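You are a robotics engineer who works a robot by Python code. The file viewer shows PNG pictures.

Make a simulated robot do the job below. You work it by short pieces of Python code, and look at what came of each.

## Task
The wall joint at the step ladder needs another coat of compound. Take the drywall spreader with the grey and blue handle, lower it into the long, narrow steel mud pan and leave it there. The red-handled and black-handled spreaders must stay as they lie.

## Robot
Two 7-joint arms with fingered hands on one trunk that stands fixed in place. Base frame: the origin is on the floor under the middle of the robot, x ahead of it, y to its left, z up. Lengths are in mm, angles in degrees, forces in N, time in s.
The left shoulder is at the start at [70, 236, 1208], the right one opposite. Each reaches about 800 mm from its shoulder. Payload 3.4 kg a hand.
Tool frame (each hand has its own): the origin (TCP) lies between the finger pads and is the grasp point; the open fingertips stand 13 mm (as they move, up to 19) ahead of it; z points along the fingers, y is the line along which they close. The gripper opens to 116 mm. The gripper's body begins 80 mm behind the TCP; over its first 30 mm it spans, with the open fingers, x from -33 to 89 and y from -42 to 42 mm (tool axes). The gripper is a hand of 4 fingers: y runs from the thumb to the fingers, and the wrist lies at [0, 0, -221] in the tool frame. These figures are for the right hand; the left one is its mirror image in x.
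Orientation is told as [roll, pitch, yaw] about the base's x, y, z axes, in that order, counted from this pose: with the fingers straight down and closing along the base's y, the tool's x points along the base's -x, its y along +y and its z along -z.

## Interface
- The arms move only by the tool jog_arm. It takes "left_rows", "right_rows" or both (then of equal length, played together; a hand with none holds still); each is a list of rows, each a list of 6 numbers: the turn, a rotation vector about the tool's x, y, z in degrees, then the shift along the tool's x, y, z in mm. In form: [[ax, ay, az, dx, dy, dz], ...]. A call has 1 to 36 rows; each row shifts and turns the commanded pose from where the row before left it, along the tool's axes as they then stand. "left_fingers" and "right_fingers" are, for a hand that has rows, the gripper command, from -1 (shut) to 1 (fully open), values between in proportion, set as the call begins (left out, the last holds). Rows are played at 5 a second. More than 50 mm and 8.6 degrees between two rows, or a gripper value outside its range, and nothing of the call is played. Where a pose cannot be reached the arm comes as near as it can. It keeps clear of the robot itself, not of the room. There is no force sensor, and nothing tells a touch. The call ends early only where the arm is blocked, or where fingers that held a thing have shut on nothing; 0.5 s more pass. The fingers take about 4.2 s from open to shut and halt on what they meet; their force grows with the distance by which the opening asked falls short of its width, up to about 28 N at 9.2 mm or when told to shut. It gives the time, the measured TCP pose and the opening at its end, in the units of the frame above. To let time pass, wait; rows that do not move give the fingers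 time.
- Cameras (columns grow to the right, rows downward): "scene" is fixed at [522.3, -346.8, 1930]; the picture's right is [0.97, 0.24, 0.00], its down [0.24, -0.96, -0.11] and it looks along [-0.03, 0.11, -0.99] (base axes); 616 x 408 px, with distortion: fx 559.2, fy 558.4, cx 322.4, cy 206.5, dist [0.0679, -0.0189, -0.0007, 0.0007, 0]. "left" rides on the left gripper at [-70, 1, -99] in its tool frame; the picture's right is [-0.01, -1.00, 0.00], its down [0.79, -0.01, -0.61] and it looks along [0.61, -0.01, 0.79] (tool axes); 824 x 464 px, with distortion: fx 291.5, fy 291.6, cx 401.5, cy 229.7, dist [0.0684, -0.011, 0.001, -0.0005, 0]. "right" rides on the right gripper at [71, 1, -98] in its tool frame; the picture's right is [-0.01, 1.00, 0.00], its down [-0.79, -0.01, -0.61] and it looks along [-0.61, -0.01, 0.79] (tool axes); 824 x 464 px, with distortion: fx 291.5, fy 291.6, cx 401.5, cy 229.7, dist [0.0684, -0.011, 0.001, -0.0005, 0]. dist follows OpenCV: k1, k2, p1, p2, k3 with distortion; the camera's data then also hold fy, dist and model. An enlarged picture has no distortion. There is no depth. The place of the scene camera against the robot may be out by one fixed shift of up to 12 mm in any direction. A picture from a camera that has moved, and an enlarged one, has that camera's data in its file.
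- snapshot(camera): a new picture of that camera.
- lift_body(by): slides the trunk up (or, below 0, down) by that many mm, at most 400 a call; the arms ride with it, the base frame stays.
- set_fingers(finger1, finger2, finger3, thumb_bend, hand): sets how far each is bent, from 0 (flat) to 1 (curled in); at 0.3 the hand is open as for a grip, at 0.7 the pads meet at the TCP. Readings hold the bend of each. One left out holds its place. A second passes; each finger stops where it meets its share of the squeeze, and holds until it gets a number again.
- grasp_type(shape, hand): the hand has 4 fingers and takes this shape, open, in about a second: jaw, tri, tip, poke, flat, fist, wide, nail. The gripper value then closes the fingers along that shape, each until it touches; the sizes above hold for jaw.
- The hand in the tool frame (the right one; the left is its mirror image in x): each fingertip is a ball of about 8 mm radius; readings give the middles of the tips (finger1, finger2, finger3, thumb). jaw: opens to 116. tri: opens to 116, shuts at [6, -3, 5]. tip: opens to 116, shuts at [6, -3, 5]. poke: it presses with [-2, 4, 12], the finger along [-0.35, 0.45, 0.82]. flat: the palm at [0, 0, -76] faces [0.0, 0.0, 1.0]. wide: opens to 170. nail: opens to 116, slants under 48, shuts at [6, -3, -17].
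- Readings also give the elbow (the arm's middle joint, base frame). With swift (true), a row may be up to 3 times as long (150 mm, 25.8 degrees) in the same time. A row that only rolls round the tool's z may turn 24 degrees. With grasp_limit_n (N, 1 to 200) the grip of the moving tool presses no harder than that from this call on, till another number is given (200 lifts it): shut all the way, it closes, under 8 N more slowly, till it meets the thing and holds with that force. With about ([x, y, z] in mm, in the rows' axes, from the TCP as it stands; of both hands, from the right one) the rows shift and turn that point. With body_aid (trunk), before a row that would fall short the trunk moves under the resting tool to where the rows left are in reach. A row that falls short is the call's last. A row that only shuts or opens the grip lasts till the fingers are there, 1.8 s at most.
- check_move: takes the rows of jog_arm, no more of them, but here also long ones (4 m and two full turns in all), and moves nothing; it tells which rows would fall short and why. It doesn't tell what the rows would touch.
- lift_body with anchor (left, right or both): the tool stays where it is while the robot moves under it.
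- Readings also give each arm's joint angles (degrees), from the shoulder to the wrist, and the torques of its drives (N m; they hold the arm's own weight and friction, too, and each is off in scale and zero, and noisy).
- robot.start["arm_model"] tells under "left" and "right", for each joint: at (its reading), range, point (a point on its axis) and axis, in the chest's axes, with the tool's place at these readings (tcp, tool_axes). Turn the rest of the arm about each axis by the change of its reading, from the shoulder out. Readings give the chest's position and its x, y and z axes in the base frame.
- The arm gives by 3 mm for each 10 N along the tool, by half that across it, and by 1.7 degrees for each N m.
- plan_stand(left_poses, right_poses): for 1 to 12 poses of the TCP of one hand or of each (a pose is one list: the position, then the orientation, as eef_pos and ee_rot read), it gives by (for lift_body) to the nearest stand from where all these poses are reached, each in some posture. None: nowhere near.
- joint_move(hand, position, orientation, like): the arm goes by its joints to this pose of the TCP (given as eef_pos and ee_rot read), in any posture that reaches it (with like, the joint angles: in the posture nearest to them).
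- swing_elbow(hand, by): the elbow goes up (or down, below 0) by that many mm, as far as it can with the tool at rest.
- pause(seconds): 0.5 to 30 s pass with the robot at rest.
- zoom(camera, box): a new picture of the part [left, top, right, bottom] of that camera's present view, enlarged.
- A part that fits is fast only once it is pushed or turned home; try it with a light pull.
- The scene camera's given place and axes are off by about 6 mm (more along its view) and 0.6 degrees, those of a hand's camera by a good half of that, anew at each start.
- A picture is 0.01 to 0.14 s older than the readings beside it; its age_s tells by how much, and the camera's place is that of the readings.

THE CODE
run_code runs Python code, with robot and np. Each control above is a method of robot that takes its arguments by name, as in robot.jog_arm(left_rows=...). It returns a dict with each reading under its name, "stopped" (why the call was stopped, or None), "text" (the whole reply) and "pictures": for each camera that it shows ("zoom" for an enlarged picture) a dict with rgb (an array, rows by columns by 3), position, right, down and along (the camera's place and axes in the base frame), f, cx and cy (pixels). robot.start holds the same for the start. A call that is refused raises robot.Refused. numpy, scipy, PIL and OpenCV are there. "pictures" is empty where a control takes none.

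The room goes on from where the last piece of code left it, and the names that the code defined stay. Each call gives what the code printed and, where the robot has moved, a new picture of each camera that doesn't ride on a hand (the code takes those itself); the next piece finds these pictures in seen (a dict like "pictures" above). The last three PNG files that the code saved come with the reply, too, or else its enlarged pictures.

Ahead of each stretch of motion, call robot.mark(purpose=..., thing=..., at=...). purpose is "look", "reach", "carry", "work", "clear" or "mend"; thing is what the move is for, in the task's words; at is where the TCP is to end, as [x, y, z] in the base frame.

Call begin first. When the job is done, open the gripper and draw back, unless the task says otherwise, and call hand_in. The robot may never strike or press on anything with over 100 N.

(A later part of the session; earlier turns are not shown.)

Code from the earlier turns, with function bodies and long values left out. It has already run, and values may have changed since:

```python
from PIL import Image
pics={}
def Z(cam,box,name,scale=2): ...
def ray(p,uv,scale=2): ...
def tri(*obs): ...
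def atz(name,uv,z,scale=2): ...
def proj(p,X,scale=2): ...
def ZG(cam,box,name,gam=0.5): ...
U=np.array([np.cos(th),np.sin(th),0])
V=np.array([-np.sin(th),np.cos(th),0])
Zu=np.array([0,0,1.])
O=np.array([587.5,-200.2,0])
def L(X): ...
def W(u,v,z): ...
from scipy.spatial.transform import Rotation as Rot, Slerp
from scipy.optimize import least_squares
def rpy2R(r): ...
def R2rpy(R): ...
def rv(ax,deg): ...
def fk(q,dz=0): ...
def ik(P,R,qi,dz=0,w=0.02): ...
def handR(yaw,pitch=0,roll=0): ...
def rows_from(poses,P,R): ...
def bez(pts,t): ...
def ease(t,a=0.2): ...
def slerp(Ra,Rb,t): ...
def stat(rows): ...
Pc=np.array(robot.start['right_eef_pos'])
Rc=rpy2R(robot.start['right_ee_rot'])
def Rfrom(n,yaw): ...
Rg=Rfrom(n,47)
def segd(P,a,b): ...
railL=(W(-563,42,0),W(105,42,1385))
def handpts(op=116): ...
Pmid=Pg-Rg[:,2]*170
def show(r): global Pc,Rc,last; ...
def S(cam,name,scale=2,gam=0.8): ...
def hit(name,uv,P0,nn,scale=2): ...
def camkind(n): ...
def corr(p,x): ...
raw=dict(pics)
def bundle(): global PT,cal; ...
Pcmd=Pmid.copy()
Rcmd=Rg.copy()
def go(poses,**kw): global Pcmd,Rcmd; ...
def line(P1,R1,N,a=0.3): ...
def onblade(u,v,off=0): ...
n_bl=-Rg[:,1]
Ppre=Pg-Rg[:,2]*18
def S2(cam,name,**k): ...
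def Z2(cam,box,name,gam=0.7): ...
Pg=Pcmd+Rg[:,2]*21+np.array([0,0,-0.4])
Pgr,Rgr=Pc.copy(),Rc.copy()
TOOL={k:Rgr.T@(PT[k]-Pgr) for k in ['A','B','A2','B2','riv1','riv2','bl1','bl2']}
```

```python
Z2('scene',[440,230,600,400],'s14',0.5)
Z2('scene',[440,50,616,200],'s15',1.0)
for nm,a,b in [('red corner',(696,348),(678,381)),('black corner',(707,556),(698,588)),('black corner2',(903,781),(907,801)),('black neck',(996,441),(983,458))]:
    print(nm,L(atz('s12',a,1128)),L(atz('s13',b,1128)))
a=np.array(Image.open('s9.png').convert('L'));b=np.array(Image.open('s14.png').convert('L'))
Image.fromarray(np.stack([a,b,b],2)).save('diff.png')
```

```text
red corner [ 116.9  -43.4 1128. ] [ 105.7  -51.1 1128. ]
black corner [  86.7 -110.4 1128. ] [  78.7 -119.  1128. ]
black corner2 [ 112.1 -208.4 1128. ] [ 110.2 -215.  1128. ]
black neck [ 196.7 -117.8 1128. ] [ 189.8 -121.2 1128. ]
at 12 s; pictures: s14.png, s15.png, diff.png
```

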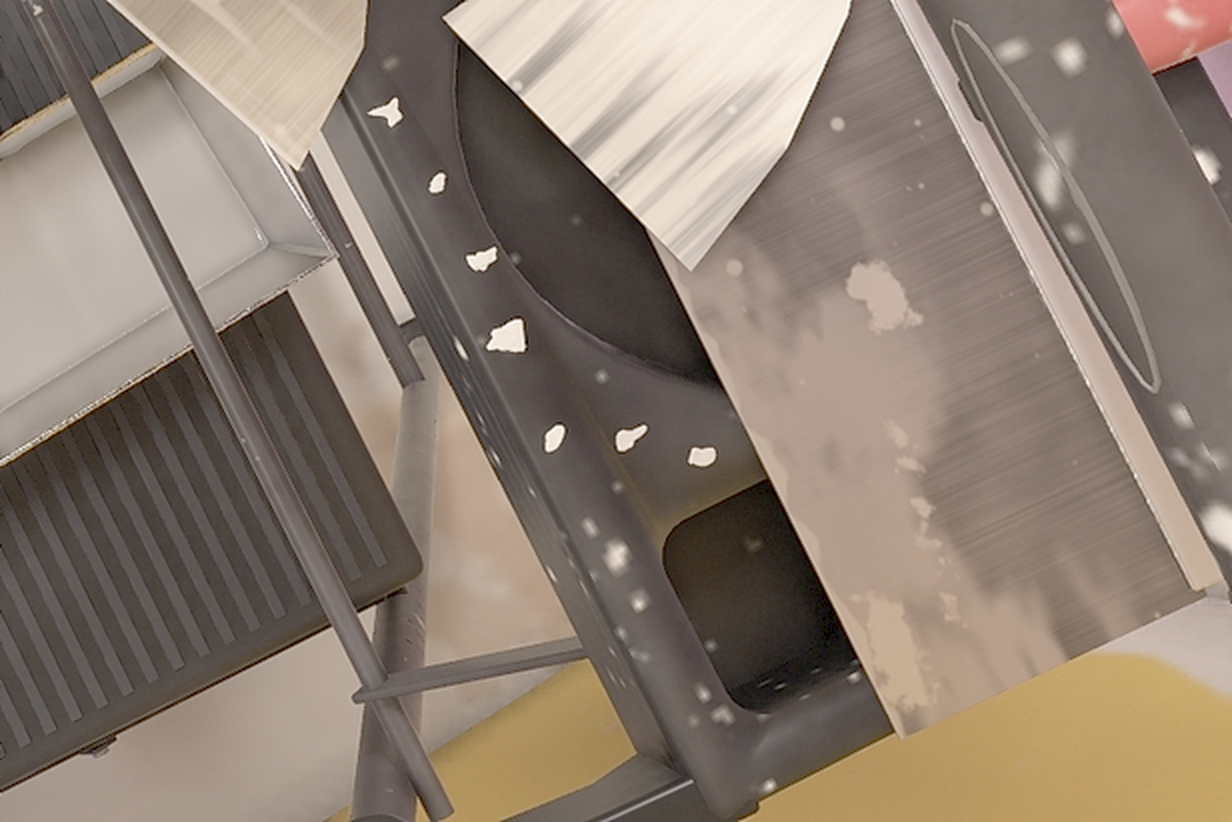

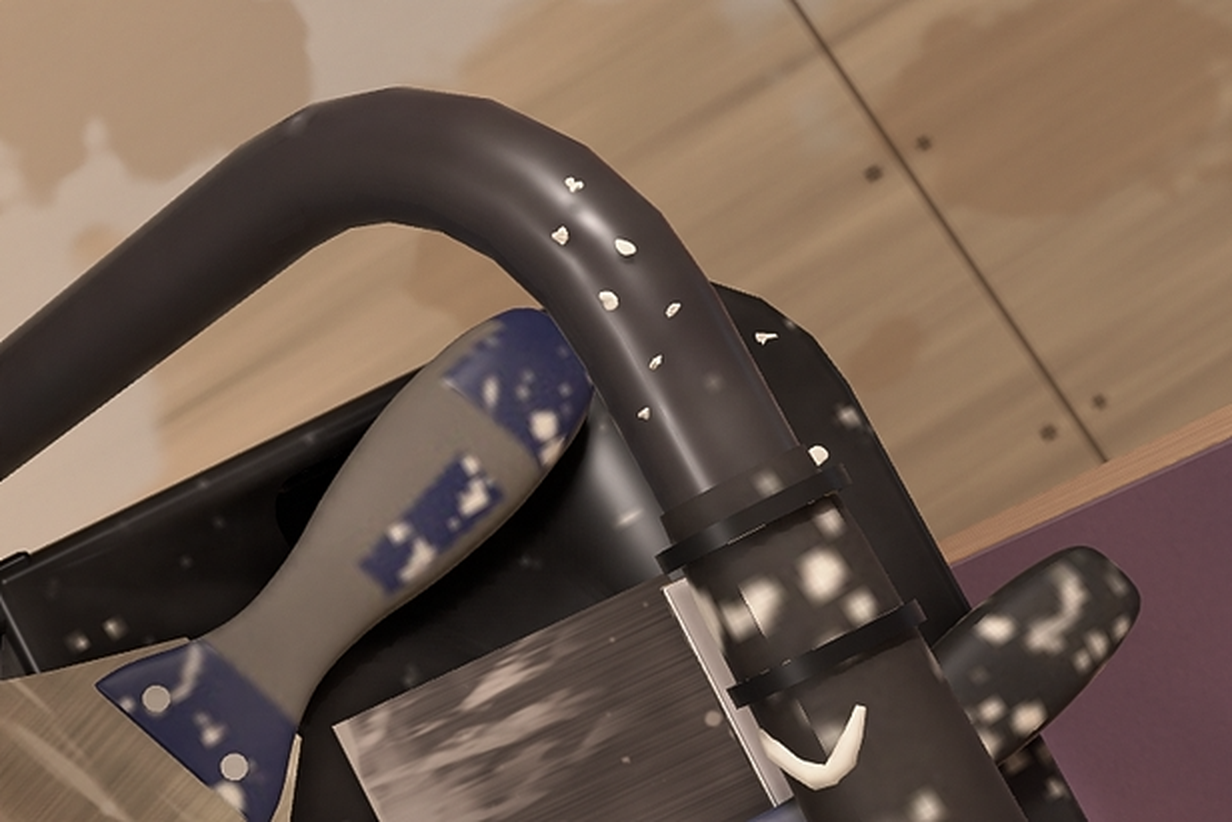

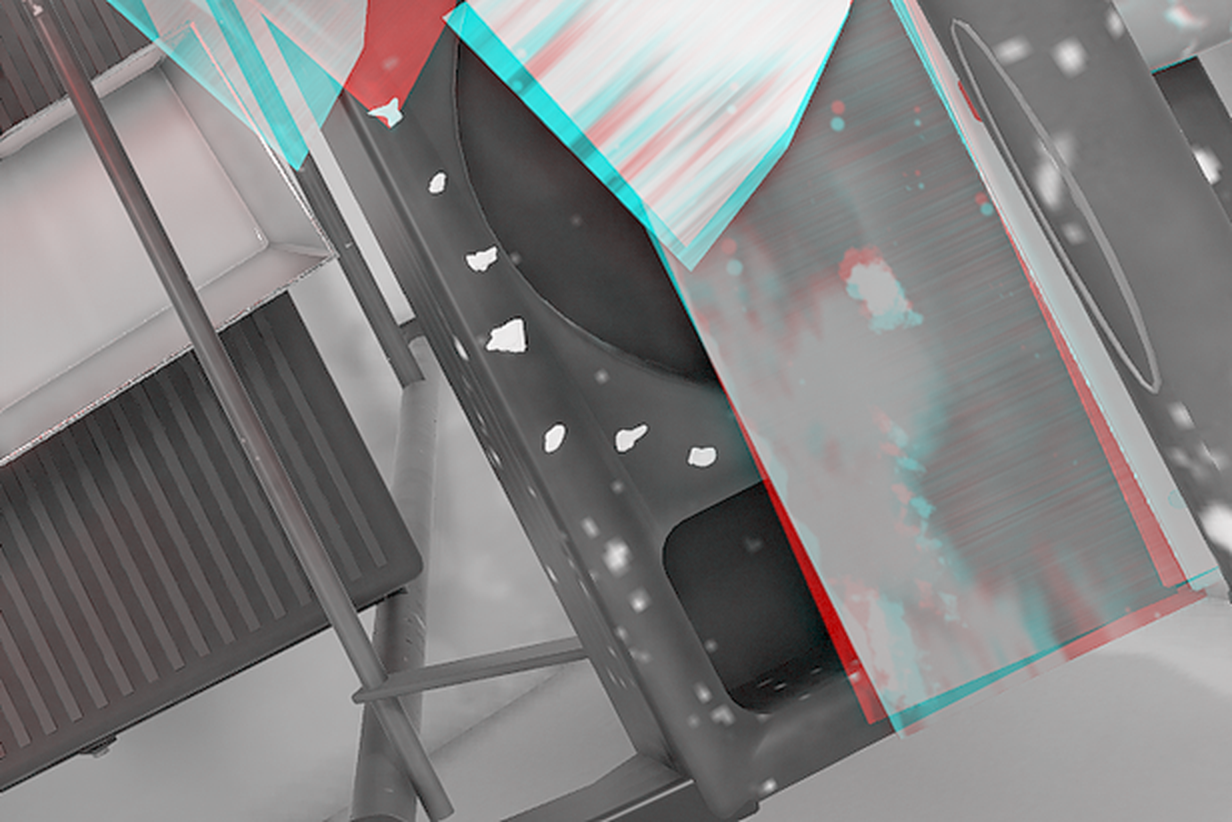

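```python
hp={k:Rc.T@(atz('s15',uv,1133)-Pc) for k,uv in dict(e1=(520,308),e2=(560,318),e3=(590,360),e4=(590,400),e5=(545,475),e6=(430,585),e7=(320,680),l1=(440,365),l2=(350,470),l3=(260,600)).items()}
print({k:v.round(1) for k,v in hp.items()})
P0=Pcmd.copy()
poses=[(bez([P0,P0+[0,0,35]-U*2,P0-U*30-V*4+[0,0,58]],ease(i/8,0.3)),Rg) for i in range(1,9)]
r=go(poses)
S2('right','h5');Z2('scene',[320,90,580,290],'s16',0.7);Z2('right',[310,0,490,320],'h5z',0.6)
```

```text
{'e1': array([-24.2,  -0.4, 211.1]), 'e2': array([-16.2,   0.3, 218.4]), 'e3': array([ -2.5,   0.5, 218.3]), 'e4': array([  6.3,   0.2, 212.1]), 'e5': array([ 16.4,  -1.2, 190.5]), 'e6': array([ 23.9,  -4. , 148.3]), 'e7': array([ 28.9,  -6.6, 109.9]), 'l1': array([-23. ,  -2.2, 184.5]), 'l2': array([-12.7,  -4.6, 148.4]), 'l3': array([  2.9,  -7.1, 108.9])}
8 rows; max turn 0.0 max shift 11.8
stopped None t 13.8 P [ 581.6 -245.8 1175.4] L [ -33.5  -31.5 1175.4] rot [-93.9, 0.9, 137.1] w 0.0
 q [29.9, 73.6, -29.2, 104.7, -15.4, 24.9, -87.0] elbow [135.1, -494.0, 1144.0] chest [3.9, -1.7, 1208.8]
 tips [[19.5, 6.0, 3.0], [-19.2, 5.1, 3.5], [-19.3, -5.3, 3.7], [19.0, -4.9, 4.5]] bend [0.71, 0.72, 0.71, 0.7] tq [8.56, 7.11, 8.64, 1.59, 0.64, 0.0, -0.07]
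 err [ 1.7  0.3 -0.3] [-0.2 -0.1  0.2]
at 14 s; pictures: scene, h5.png, s16.png, h5z.png
```

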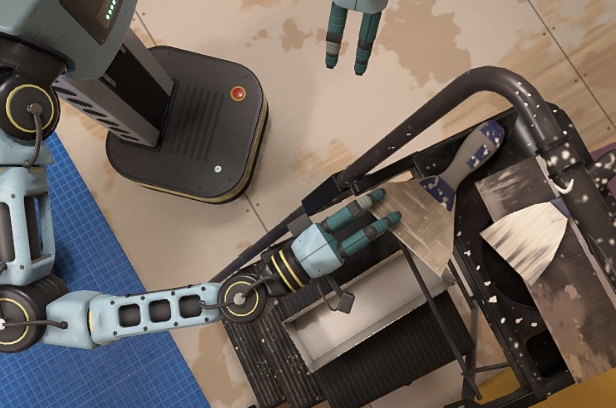

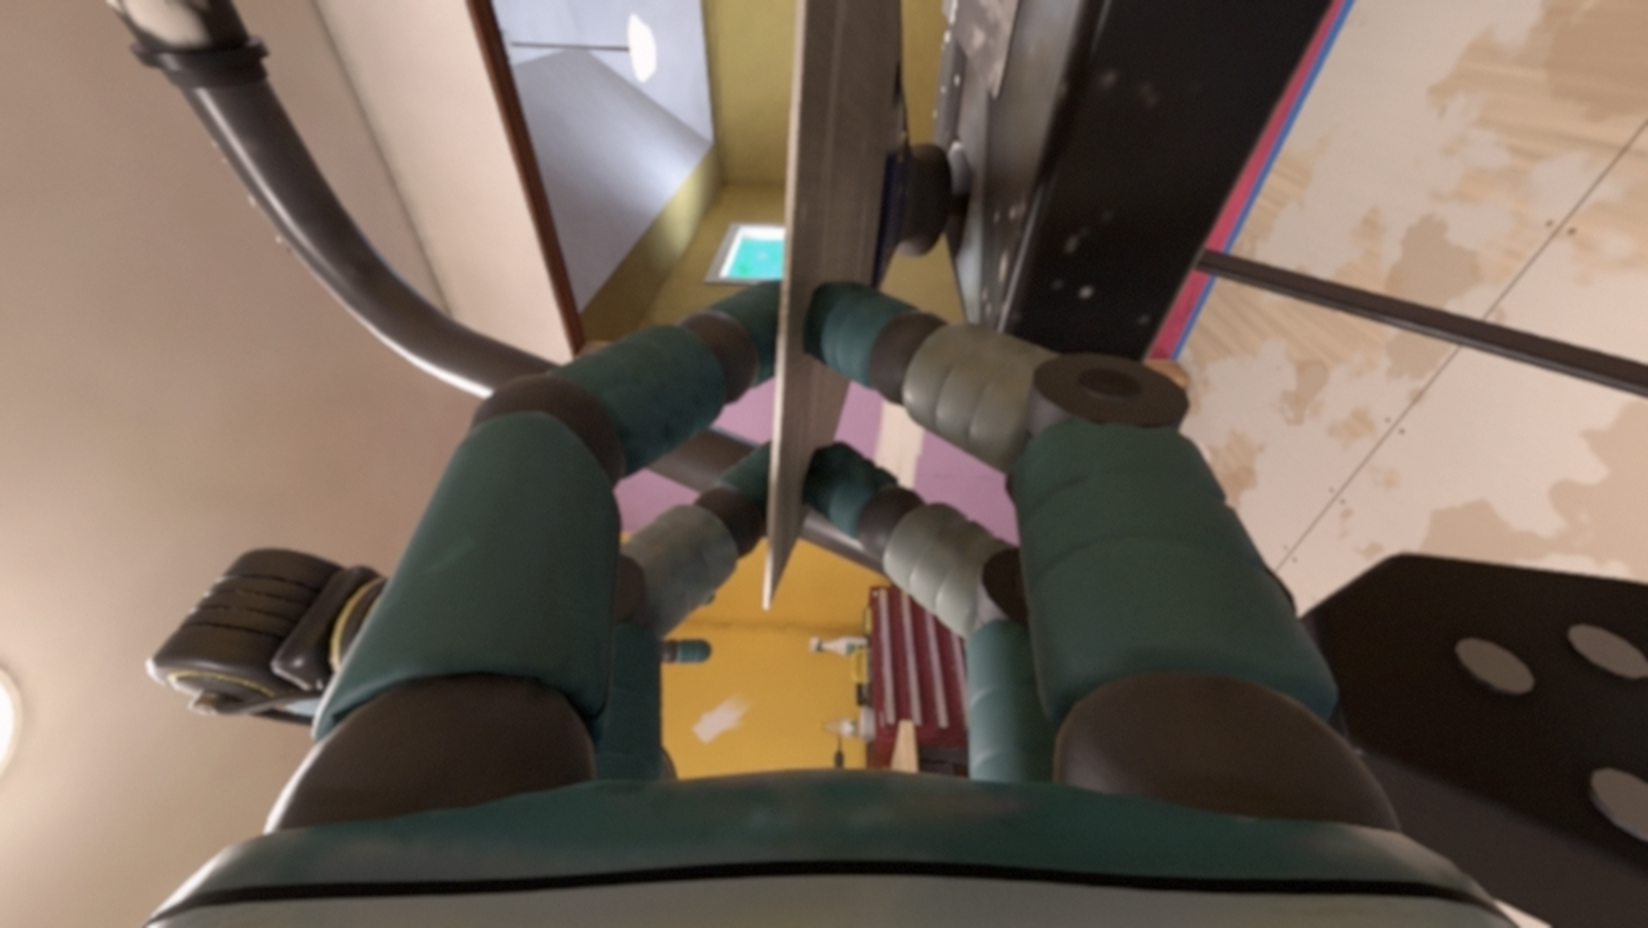

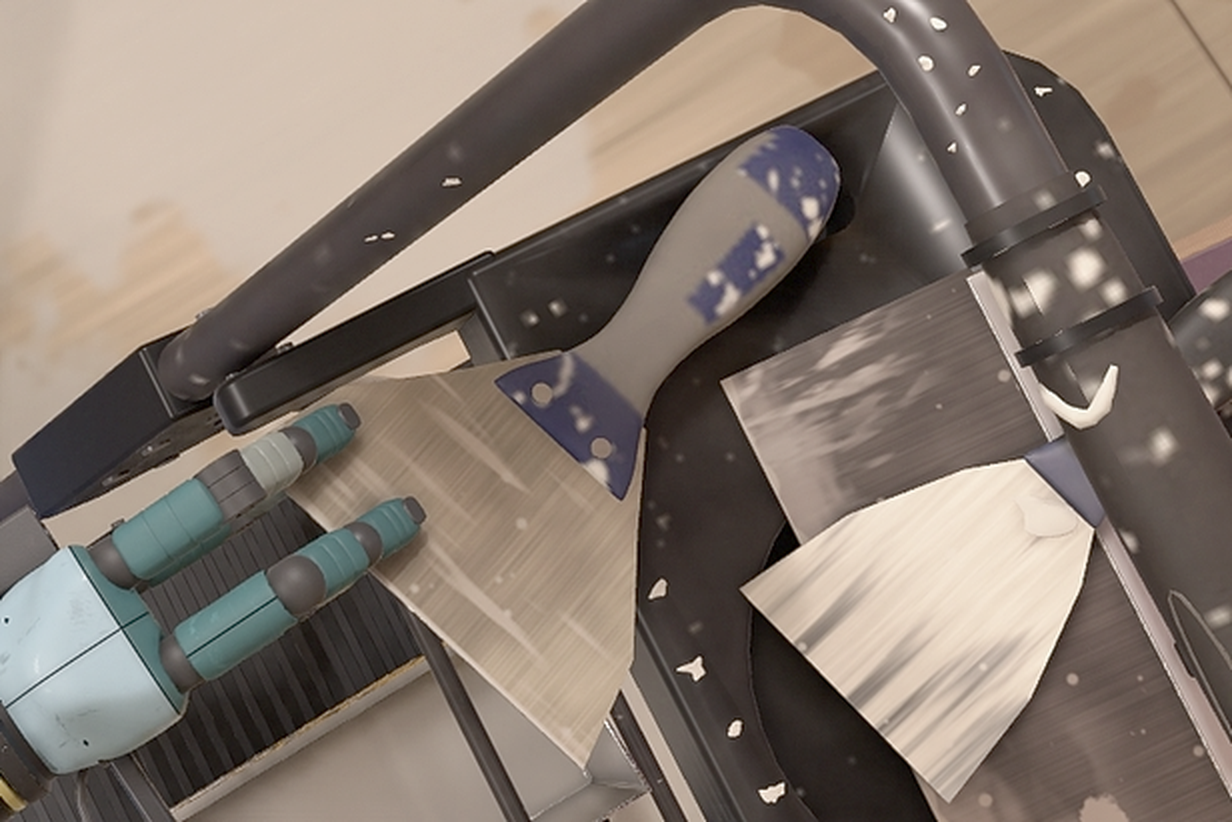

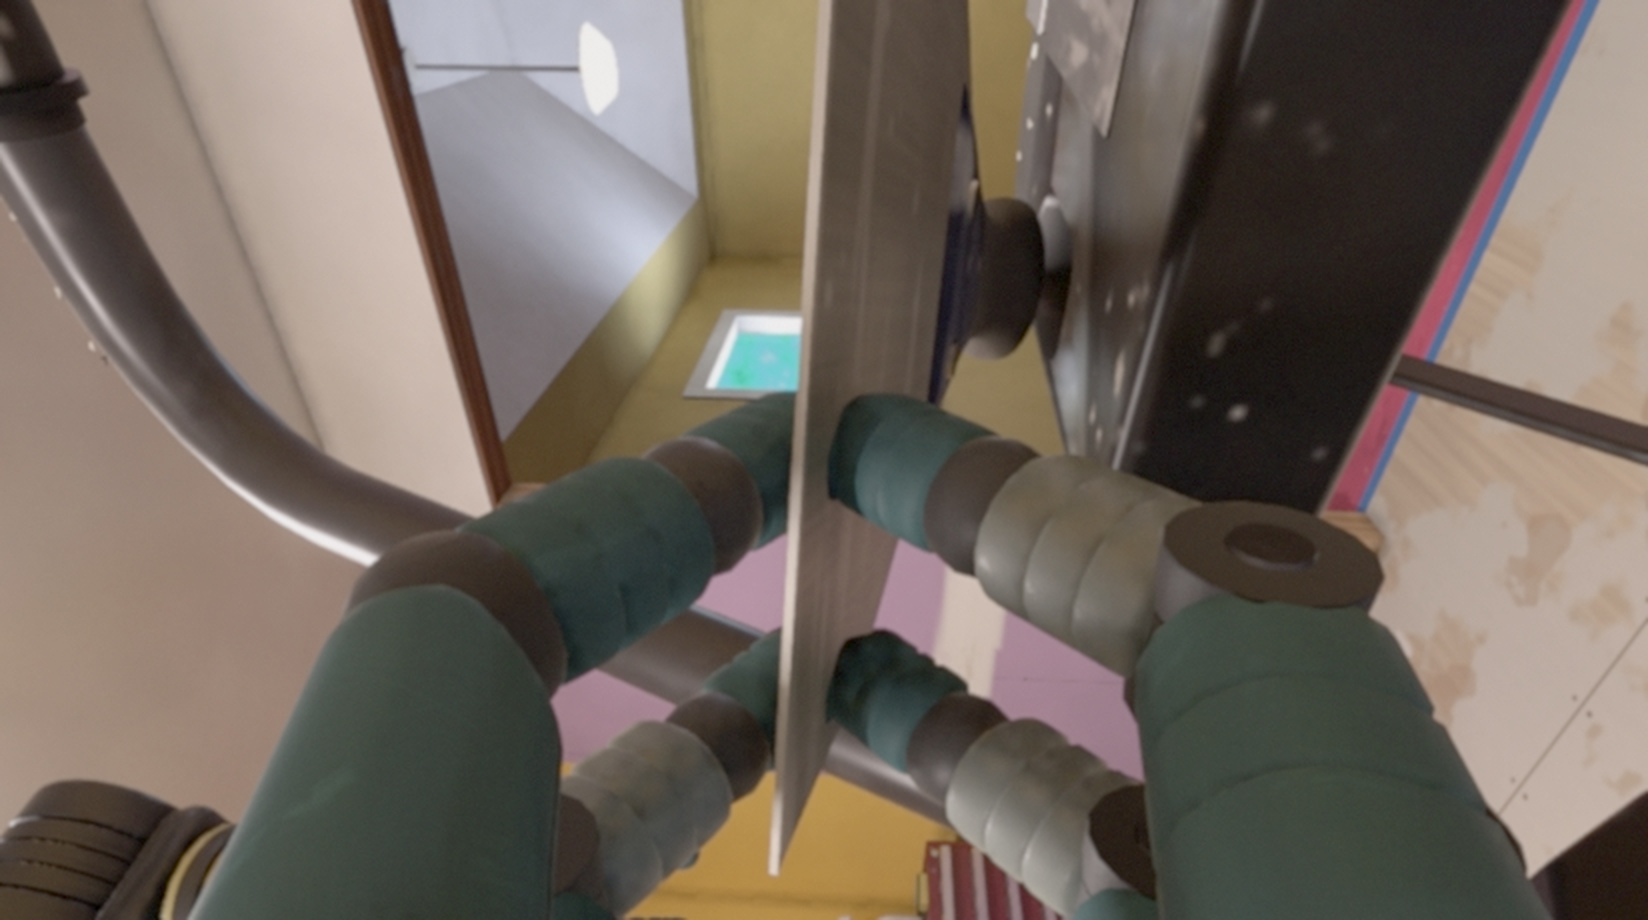

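```python
def fitpose(obs,x0=None):
    def f(x):
        Rr=Rot.from_rotvec(np.radians(x[3:])).as_matrix();c=np.array([0,0,4.])
        res=[x[:3]/3,x[3:]/[30,3,3]]
        for n,k,uv,s in obs:
            res.append((proj(pics[n],Pc+Rc@(Rr@(TOOL[k]-c)+c+x[:3]))[0]-uv)/s)
        return np.concatenate(res)
    s=least_squares(f,np.zeros(6));print('fit',s.x.round(1),np.abs(s.fun).max().round(1));return s.x
xs=fitpose([('s16','B',(584,767),2),('s16','B2',(634,660),2),('s16','riv1',(541,393),2),('s16','riv2',(602,448),2),('s16','bl1',(496,382),2),('s16','bl2',(623,501),2),('h5z','A',(775,873),15)])
# finger joints from h3
for uv in [(1105,415),(540,440),(915,360),(712,360),(1180,770),(440,775)]:
    print(uv,(Rgr.T@(hit('h3',uv,Pgr+19*Rgr[:,0],Rgr[:,0])-Pgr)).round())
# camera and side box outline from s12
for uv in [(283,738),(326,757),(303,822),(260,805),(232,805),(185,720),(65,480),(135,440),(92,530),(10,603),(95,738)]:
    print(uv,(Rgr.T@(atz('s12',uv,1118)-Pgr)).round())
for uv in [(873,173),(923,143),(1049,432),(1100,402)]:
    X=atz('s3',uv,0);print(X,proj(pics['h1'],X).round(),proj(pics['r5'],X).round())
print(robot.start['right_joint torques'],last['right_joint torques'])
```

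```text
fit [ -0.3  -0.6   0.8 -17.7  -0.   -0.3] 0.8
(1105, 415) [ 19.  40. -28.]
(540, 440) [ 19. -38. -33.]
(915, 360) [ 19.  16. -10.]
(712, 360) [ 19. -17. -10.]
(1180, 770) [ 19.  26. -76.]
(440, 775) [ 19. -29. -76.]
(283, 738) [  64.   -4. -108.]
(326, 757) [  78.   -3. -100.]
(303, 822) [  92.   -5. -119.]
(260, 805) [  79.   -5. -128.]
(232, 805) [  74.   -6. -136.]
(185, 720) [  40.   -7. -134.]
(65, 480) [ -54.   -7. -123.]
(135, 440) [-52.  -5. -94.]
(92, 530) [ -33.   -7. -124.]
(10, 603) [ -27.  -10. -163.]
(95, 738) [  28.   -9. -163.]
[1217.3  517.4    0. ] [[1565.   83.]] [[1454. -201.]]
[1244.8  545.     0. ] [[1542.   80.]] [[1481. -170.]]
[1359.6  376.6    0. ] [[1693.  -97.]] [[1214.  -44.]]
[1387.6  403.9    0. ] [[1664.  -96.]] [[1242.  -16.]]
[2.03, 4.47, 3.34, -3.83, 0.05, 0.04, -0.05] [8.56, 7.11, 8.64, 1.59, 0.64, 0.0, -0.07]
at 14 s; pictures: none, as the robot has not moved
```

```python
R1=handR(36,0,68);P0=Pcmd.copy();R0_=Rcmd.copy();P1=W(-95,-70,1208)
N=12
poses=[(bez([P0,P0+[0,0,28]-U*12-V*5,P1],ease(i/N,0.25)),slerp(R0_,R1,ease(i/N,0.25))) for i in range(1,N+1)]
print(robot.check_move(right_rows=rows_from(poses,Pcmd,Rcmd))['text'])
r=go(poses)
S2('right','h6');Z2('scene',[300,120,560,320],'s17',0.7);Z2('right',[310,0,490,320],'h6z',0.6)
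```

```text
every row is in reach
right fingertips at the last pose, as now bent (base frame): [[562.0, -314.0, 1188.0], [555.0, -303.0, 1224.0], [561.0, -311.0, 1228.0], [569.0, -322.0, 1192.0]]
12 rows; max turn 7.7 max shift 11.0
stopped None t 16.5 P [ 559.  -314.  1207.8] L [ -94.3  -69.7 1207.8] rot [-90.0, -67.8, 126.0] w 0.0
 q [23.3, 99.2, -28.2, 112.4, 28.0, 19.4, -45.4] elbow [83.0, -504.0, 1246.2] chest [3.6, -1.9, 1208.8]
 tips [[19.7, 5.0, 3.2], [-19.2, 5.1, 3.5], [-19.3, -5.3, 3.7], [18.2, -6.3, 4.8]] bend [0.72, 0.72, 0.71, 0.7] tq [7.43, 8.53, 8.14, -0.47, 0.52, 0.51, -0.04]
 err [ 0.3  0.6 -0.2] [-0.   0.  -0.2]
at 17 s; pictures: scene, h6.png, s17.png, h6z.png
```

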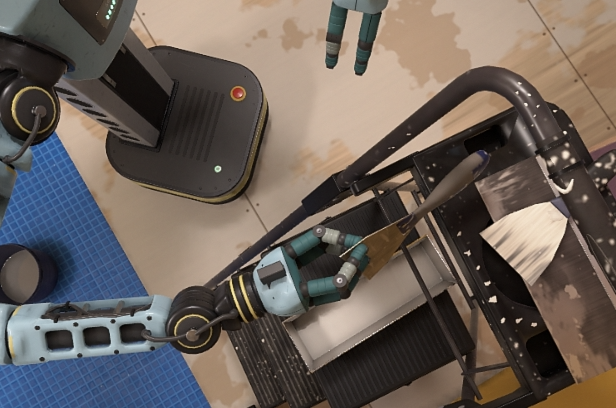

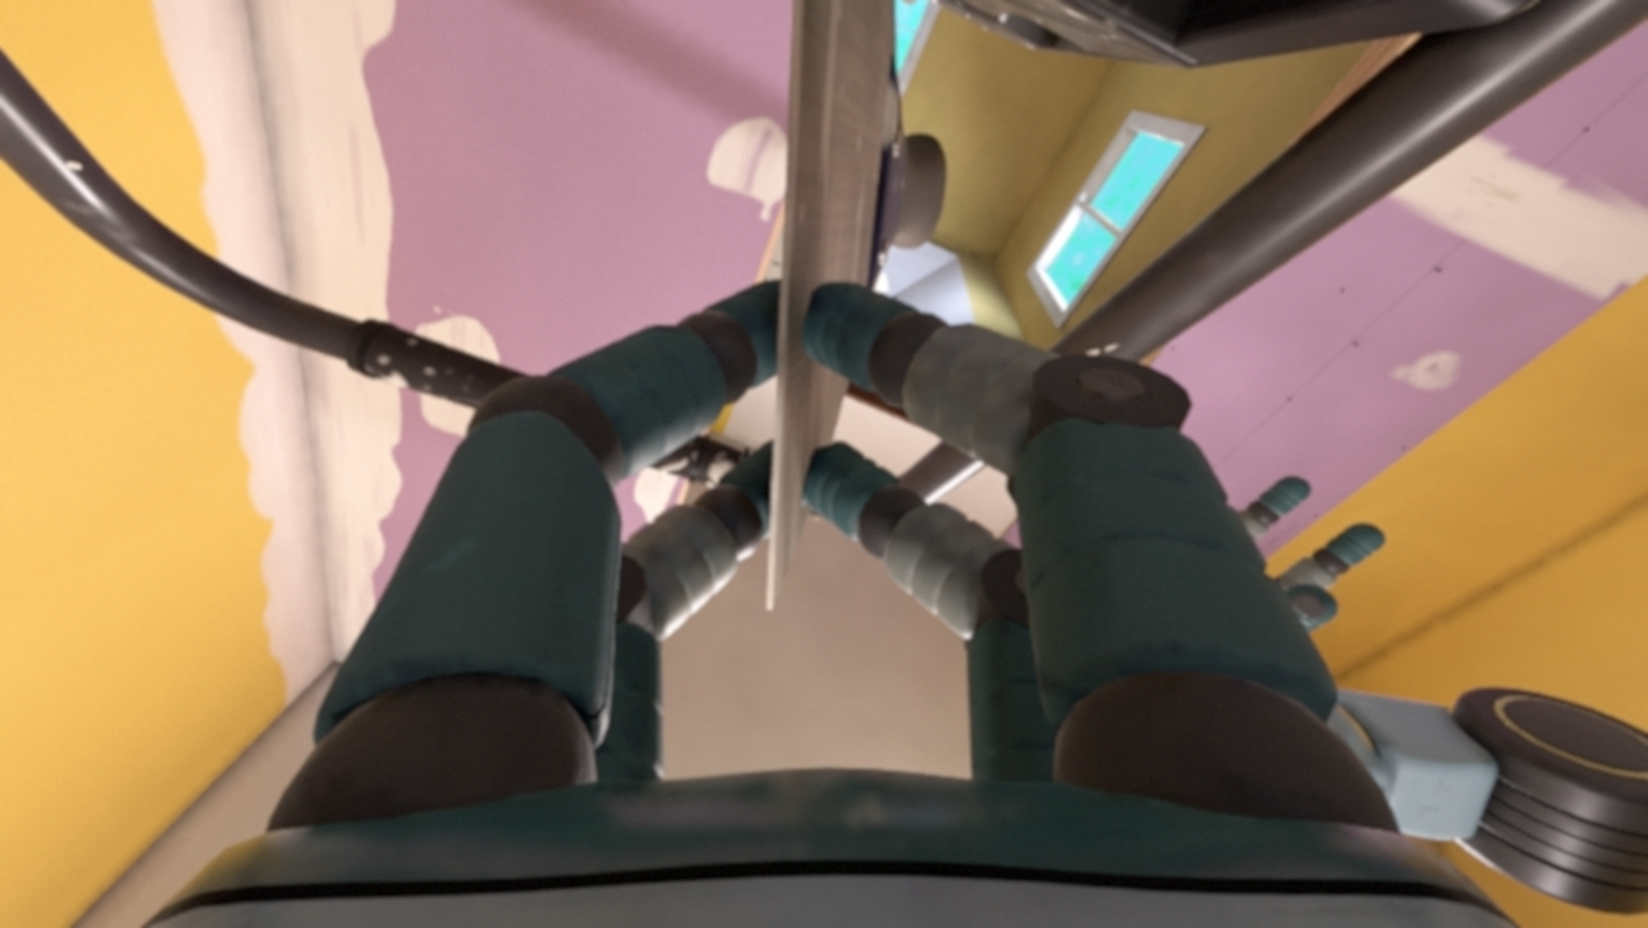

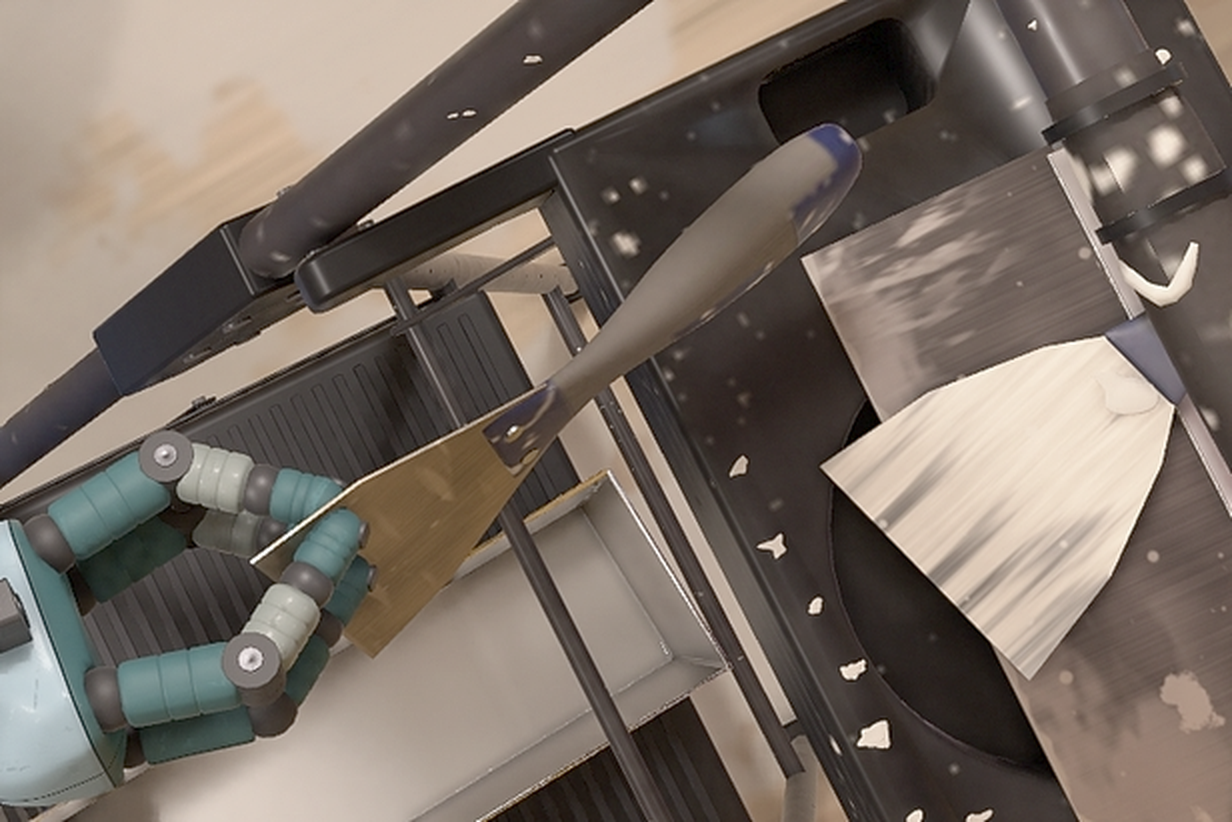

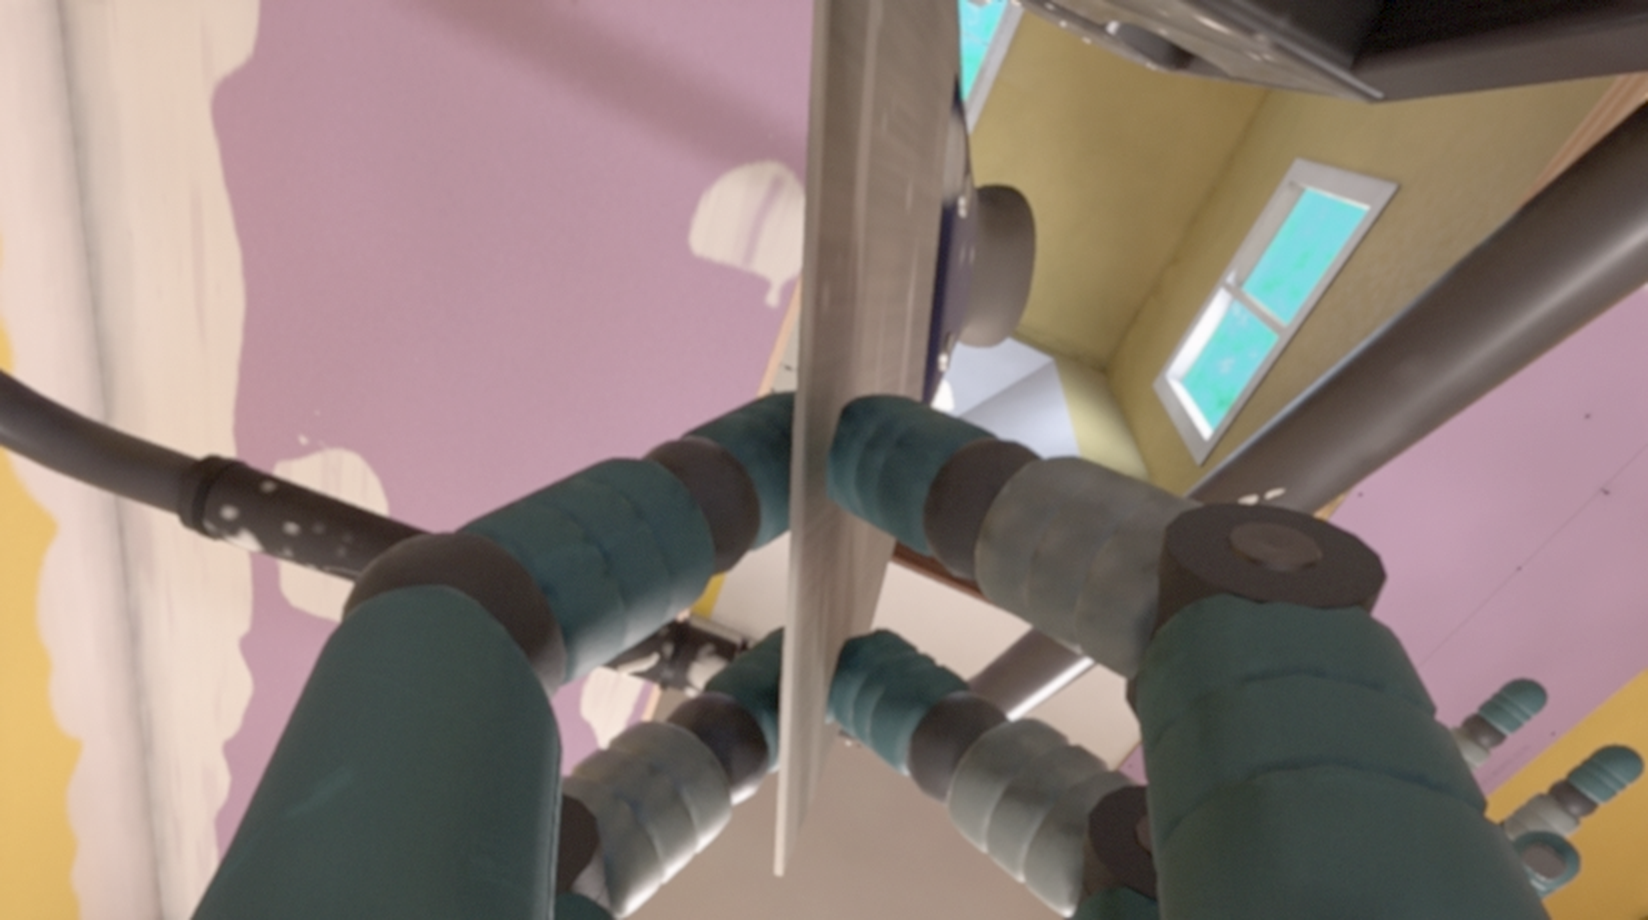

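```python
TOOL['H']=np.array([-6.,0,200.]) # centre of the handle near its end
TOOL['shL']=Rgr.T@(atz('s7',(466,269),1126)-Pgr)
TOOL['shR']=TOOL['shL']+(TOOL['B']-TOOL['A'])/np.linalg.norm(TOOL['B']-TOOL['A'])*2*(((TOOL['A']+TOOL['B'])/2-TOOL['shL'])@(TOOL['B']-TOOL['A'])/np.linalg.norm(TOOL['B']-TOOL['A']))
print(TOOL['shL'],TOOL['shR'])
xs=fitpose([('s17','B',(373,659),2),('s17','A',(251,563),2),('s17','A2',(348,488),2),('s17','bl1',(484,430),2),('s17','shL',(549,382),3),('s17','H',(815,172),6),('h6z','A',(779,876),15),('h6z','H',(990,265),6)])
def Tsp(xs):
    Rr=Rot.from_rotvec(np.radians(xs[3:])).as_matrix();c=np.array([0,0,4.]);return Rr,c+xs[:3]-Rr@c
# spreader model in original tool frame: spheres (x,y,z,r)
mid=(TOOL['A']+TOOL['B'])/2;bv=TOOL['B']-TOOL['A'];bv[1]=0;bv/=np.linalg.norm(bv);av=np.cross(bv,[0,1,0])
print('av',av,[(k,round((v-mid)@av),round((v-mid)@bv)) for k,v in hp.items()])
out=[TOOL[k] for k in['shL','A2','A','B','B2','shR']]
SP=[np.r_[a+(b-a)*t,0.7] for a,b in zip(out,out[1:]) for t in np.linspace(0,1,16)]
for a_,hw,rr in[(105,15,6),(125,13,8),(150,18,10),(170,21,11.5),(190,21,11.5),(205,19,11),(217,15,10)]:
    for s_ in(-1,1): SP.append(np.r_[mid+av*a_+bv*s_*(hw-rr),rr])
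SP=np.array(SP)
def hand_sph(op=0):
    h=op/2;S_=[]
    for x in(-19,19):
        for s_ in(-1,1):
            ch=np.array([[x,s_*(7+h),4,8],[x,s_*(17+h*0.95),-10-h*0.15,8.5],[x,s_*(39+h*0.8),-31-h*0.25,12.5],[x,s_*27,-76,13]])
            S_+=[a+(b-a)*t for a,b in zip(ch,ch[1:]) for t in np.linspace(0,1,6)]
    S_+=[[x,y,z,16] for x in(-17,0,17) for y in(-26,0,26) for z in(-92,-110,-130)]
    S_+=[[78,0,-92,13],[78,0,-105,14],[80,0,-118,14],[55,0,-120,10],[72,0,-134,6]]+[[0,0,z,36] for z in(-160,-190,-221)]
    return np.array(S_,float)
# pan frame
p1,p2,p3=PT['p1'],PT['p2'],PT['p3']
pa=(p3-p1)+(PT['b4']-PT['b2']);pa[2]=0;pa/=np.linalg.norm(pa);pl=np.cross(Zu,pa)
pc=(p2+p3)/2;pc[2]=729;PH=58.5
RP=np.stack([pa,pl,Zu],1)
def PANc(X): return (np.array(X)-pc)@RP
print([PANc(PT[k]).round(1) for k in['p1','p2','p3','b2','b4']],np.degrees(np.arctan2(pa[1],pa[0])))
from scipy.spatial import cKDTree
wp=[]
for t in np.linspace(0,1,30):
    hl,hw=160+11*t,45+11.5*t
    wp+=[[x,s_*hw,PH*t] for x in np.arange(-hl,hl,2) for s_ in(-1,1)]+[[s_*hl,y,PH*t] for y in np.arange(-hw,hw,2) for s_ in(-1,1)]
tree=cKDTree(np.array(wp))
def clear(S_,P,R):
    X=PANc(S_[:,:3]@R.T+P);d=tree.query(X)[0]-S_[:,3];i=d.argmin();return round(d[i],1),S_[i,:3].round()
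def place(rdeg,Bal,Blat,Bz,xs,head=0,Hz=None):
    # lean rdeg: 90 upright, <90 top leans left, >90 right; B at pan coords; handle's lowest point at Hz
    Rr,t=Tsp(xs);Hz=Bz if Hz is None else Hz
    def mk(phi):
        e=np.cos(phi)*av-np.sin(phi)*bv;s_=-np.sin(phi)*av-np.cos(phi)*bv
        Ft=np.stack([e,s_,np.cross(e,s_)],1)
        E=rv(Zu,head)@pa;Sx=np.cos(np.radians(rdeg))*np.cross(Zu,E)+np.sin(np.radians(rdeg))*Zu
        Rs=np.stack([E,Sx,np.cross(E,Sx)],1)@Ft.T
        Ps=pc+RP@np.array([Bal,Blat,Bz])-Rs@TOOL['B'];return Ps,Rs
    from scipy.optimize import brentq
    def g(phi):
        Ps,Rs=mk(phi);return (PANc(SP[-14:,:3]@Rs.T+Ps)[:,2]-SP[-14:,3]).min()-Hz
    Ps,Rs=mk(brentq(g,-0.3,0.8));R=Rs@Rr.T
    return Ps-R@t,R,Ps,Rs
qn=np.array(last['right_joint angles'])
for rd,lat in[(75,-32),(70,-32),(65,-32),(110,32),(120,32),(125,32),(130,32)]:
    P,R,Ps,Rs=place(rd,-130,lat,0,xs,head=-np.sign(lat)*3)
    q,e=ik(P,R,np.array([-6,59,9,84,-63,48,-6.]))
    print(rd,L(P),L(P-221*R[:,2]),'hand',clear(hand_sph(),P,R),clear(hand_sph(24),P,R),'sp',clear(SP,Ps,Rs)[0],q.round(),round(e,1))
```

```text
[-0.1757243   0.3105469  89.07784619] [39.00867851  0.42449689 98.80018706]
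fit [  2.1  -0.5  -0.8 -15.4   0.1   0. ] 3.8
av [-0.24081573  0.          0.97057085] [('e1', 229, -14), ('e2', 234, -5), ('e3', 231, 9), ('e4', 222, 16), ('e5', 199, 20), ('e6', 156, 17), ('e7', 118, 13), ('l1', 203, -19), ('l2', 165, -18), ('l3', 123, -12)]
[array([-170.9,   56.3,   57.6]), array([-170.3,  -56. ,   58.5]), array([170.3,  56. ,  58.7]), array([-159.7,  -45.1,    0.9]), array([158.9, -44.9,  -1.3])] 45.24493262953896
75 [-166.7 -176.8  834.6] [-363.5 -122.8  919.4] hand (np.float64(18.3), array([ 78.,   0., -92.])) (np.float64(14.1), array([ 19.,  49., -34.])) sp 12.3 [  4.  42.   1.  66. -66.  41. -18.] 0.0
70 [-168.2 -167.8  831.7] [-366.2 -106.9  908.7] hand (np.float64(10.8), array([ 19.,  39., -31.])) (np.float64(6.0), array([ 19.,  49., -34.])) sp 12.3 [  1.  40.   4.  69. -66.  38. -24.] 0.0
65 [-169.8 -159.1  828. ] [-368.9  -92.1  896.6] hand (np.float64(2.2), array([ 19.,  39., -31.])) (np.float64(-0.2), array([ 19.,  45., -30.])) sp 12.3 [ -2.  36.   8.  70. -65.  37. -32.] 0.0
110 [-166.6 -183.9  832.4] [-353.8 -173.1  949.4] hand (np.float64(25.3), array([ 78.,   0., -92.])) (np.float64(25.3), array([ 78.,   0., -92.])) sp 12.3 [ 20.  46. -10.  51. -71.  56.  20.] 0.0
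120 [-166.3 -201.4  824.7] [-353.  -210.8  942.5] hand (np.float64(13.4), array([ 19., -39., -31.])) (np.float64(10.3), array([ 19., -49., -34.])) sp 12.3 [ 47.  39. -11.  12. -80.  71.  11.] 1.2
125 [-166.3 -209.6  819.7] [-352.8 -228.9  936.6] hand (np.float64(4.9), array([ 19., -39., -31.])) (np.float64(2.8), array([ 19., -41., -25.])) sp 12.3 [ 48.  39. -10.  11. -82.  72.  15.] 16.5
130 [-166.4 -217.4  814.1] [-352.9 -246.4  929. ] hand (np.float64(-1.8), array([ 19., -35., -27.])) (np.float64(-4.0), array([ 19., -32., -16.])) sp 12.3 [ 48.  39. -10.  11. -83.  73.  19.] 31.8
at 17 s; pictures: none, as the robot has not moved
```

```python
def boxd(X,lo_,hi_): return np.linalg.norm(np.maximum(np.maximum(np.array(lo_)-X,X-np.array(hi_)),0),axis=1)
def envclear(S_,P,R):
    X=S_[:,:3]@R.T+P;XL=np.stack([(X-O)@U,(X-O)@V,X[:,2]],1);rr=S_[:,3]
    return dict(tray=(boxd(XL,[43,-390,1066],[300,25,1140])-rr).min(),arm=(boxd(XL,[-56,9,1070],[45,28,1115])-rr).min(),rod=(segd(X,W(5,30,907),W(6,-390,907))-6-rr).min(),
       rail=(segd(X,*railL)-18-rr).min(),hinge=(boxd(XL,[-135,18,930],[-15,65,1065])-rr).min(),pan=clear(S_,P,R)[0])
def report(poses,xs,op=0):
    Rr,t=Tsp(xs);q=np.array(last['right_joint angles'])
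    for P,R in poses:
        a=envclear(SP,P+R@t,R@Rr);b=envclear(hand_sph(op),P,R);q,e=ik(P,R,q)
        ka=min(a,key=a.get);kb=min(b,key=b.get)
        print(L(P),'sp',ka,round(a[ka]),'hand',kb,round(b[kb]),q.round(),round(e))
xs[3]=-16.3
Ph,Rh,_,_=place(74,-128,-26,72,xs,head=2)
P0=Pcmd.copy();R0_=Rcmd.copy();N=24
ctrl=[P0,W(-250,-130,1225),W(-275,-165,1150),W(-265,-178,930),Ph]
poses=[(bez(ctrl,ease(i/N,0.25)),slerp(R0_,Rh,ease((i-6)/(N-9),0.3))) for i in range(1,N+1)]
report(poses,xs)
rows=rows_from(poses,Pcmd,Rcmd);stat(rows)
print(robot.check_move(right_rows=rows)['text'])
```

```text
[ -97.9  -71.1 1208.3] sp tray 26 hand arm 93 [ 22.  99. -28. 111.  27.  20. -45.] 0
[-106.2  -74.4 1209.1] sp tray 27 hand arm 101 [ 25. 101. -31. 111.  30.  22. -46.] 0
[-119.5  -79.7 1209.9] sp tray 29 hand arm 113 [ 27. 104. -35. 110.  32.  26. -48.] 0
[-136.8  -87.  1209.9] sp tray 31 hand hinge 126 [ 29. 106. -39. 109.  34.  30. -49.] 0
[-156.9  -95.8 1208.2] sp tray 34 hand hinge 135 [ 30. 109. -43. 108.  36.  34. -49.] 0
[-178.3 -105.9 1203.3] sp tray 39 hand hinge 146 [ 31. 111. -46. 106.  37.  39. -50.] 0
[-198.1 -116.1 1194.5] sp tray 44 hand hinge 157 [ 31. 112. -49. 103.  37.  44. -51.] 0
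[-214.3 -125.3 1182.1] sp tray 52 hand hinge 165 [ 31. 112. -52. 101.  37.  47. -51.] 0
[-227.2 -133.7 1166.3] sp tray 62 hand hinge 173 [ 30. 112. -54.  99.  37.  48. -52.] 0
[-237.1 -141.3 1147.5] sp tray 72 hand hinge 178 [ 30. 112. -56.  97.  36.  49. -53.] 0
[-244.  -148.  1125.9] sp tray 80 hand hinge 179 [ 29. 111. -57.  96.  36.  48. -55.] 0
[-248.1 -153.8 1102.1] sp tray 86 hand hinge 178 [ 28. 109. -59.  95.  35.  47. -56.] 0
[-249.6 -158.9 1076.6] sp tray 94 hand hinge 177 [ 27. 107. -59.  94.  35.  45. -58.] 0
[-248.4 -163.  1050. ] sp rod 85 hand hinge 177 [ 26. 105. -60.  93.  34.  43. -60.] 0
[-244.6 -166.4 1023. ] sp rod 60 hand hinge 175 [ 25. 102. -60.  92.  33.  40. -61.] 0
[-238.2 -168.9  996.5] sp rod 41 hand hinge 171 [ 24.  99. -60.  91.  32.  36. -62.] 0
[-229.2 -170.7  971.4] sp rod 32 hand pan 149 [ 24.  95. -60.  90.  31.  32. -63.] 0
[-217.5 -171.6  948.7] sp rod 37 hand pan 128 [ 24.  91. -59.  88.  29.  28. -64.] 0
[-204.3 -171.7  930.8] sp pan 37 hand pan 111 [ 25.  88. -59.  87.  26.  25. -63.] 0
[-191.7 -171.3  919. ] sp pan 30 hand pan 99 [ 26.  85. -60.  86.  24.  22. -62.] 0
[-180.7 -170.7  912. ] sp pan 33 hand pan 88 [ 27.  82. -60.  85.  22.  21. -61.] 0
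[-172.2 -170.1  908.2] sp pan 34 hand pan 82 [ 28.  81. -60.  84.  20.  20. -61.] 0
[-166.8 -169.7  906.5] sp pan 33 hand pan 78 [ 29.  80. -61.  84.  20.  19. -60.] 0
[-164.9 -169.5  906. ] sp pan 33 hand pan 77 [ 29.  79. -61.  84.  19.  19. -60.] 0
24 rows; max turn 2.5 max shift 27.4
every row is in reach
right fingertips at the last pose, as now bent (base frame): [[566.0, -441.0, 887.0], [571.0, -421.0, 919.0], [578.0, -429.0, 923.0], [572.0, -449.0, 891.0]]
at 17 s; pictures: scene
```

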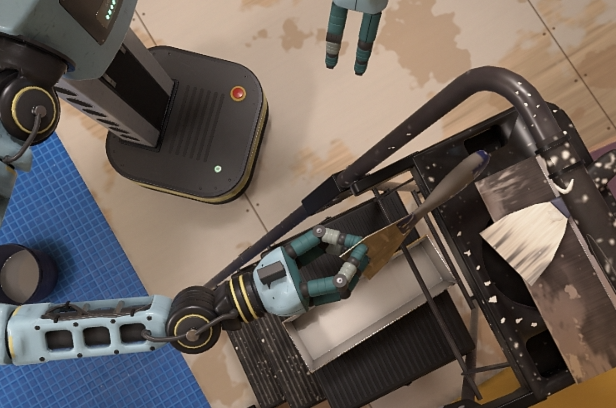

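```python
Pf,Rf,_,_=place(72,-128,-31,0,xs,head=3)
robot.mark(purpose='carry',thing='drywall spreader with the grey and blue handle, into the mud pan',at=[float(x) for x in Pf.round()])
r=go(poses)
S2('right','h7');Z2('scene',[260,210,480,390],'s18',0.8);Z2('right',[290,0,530,200],'h7z',0.6)
print(proj(pics['h7z'],[PT['p3'],pc+RP@[170.5,-56,58.5]]))
```

```text
24 rows; max turn 2.5 max shift 27.4
stopped None t 21.8 P [ 567.9 -434.9  905.9] L [-164.3 -168.7  905.9] rot [-47.0, -57.1, 73.7] w 0.0
 q [29.0, 80.2, -60.8, 85.2, 22.0, 18.4, -62.5] elbow [114.9, -503.0, 1154.6] chest [3.8, -3.1, 1209.2]
 tips [[19.7, 5.0, 3.2], [-19.2, 5.1, 3.5], [-19.3, -5.3, 3.7], [18.9, -5.1, 3.9]] bend [0.72, 0.72, 0.71, 0.7] tq [8.17, 8.61, 7.23, 0.57, 0.3, 0.84, 0.03]
 err [-0.   1.  -0.1] [ 0.1  0.  -0. ]
[[1404.19221696  520.45991332]
 [ 967.18667235  349.58535698]]
at 22 s; pictures: scene, h7.png, s18.png, h7z.png
```

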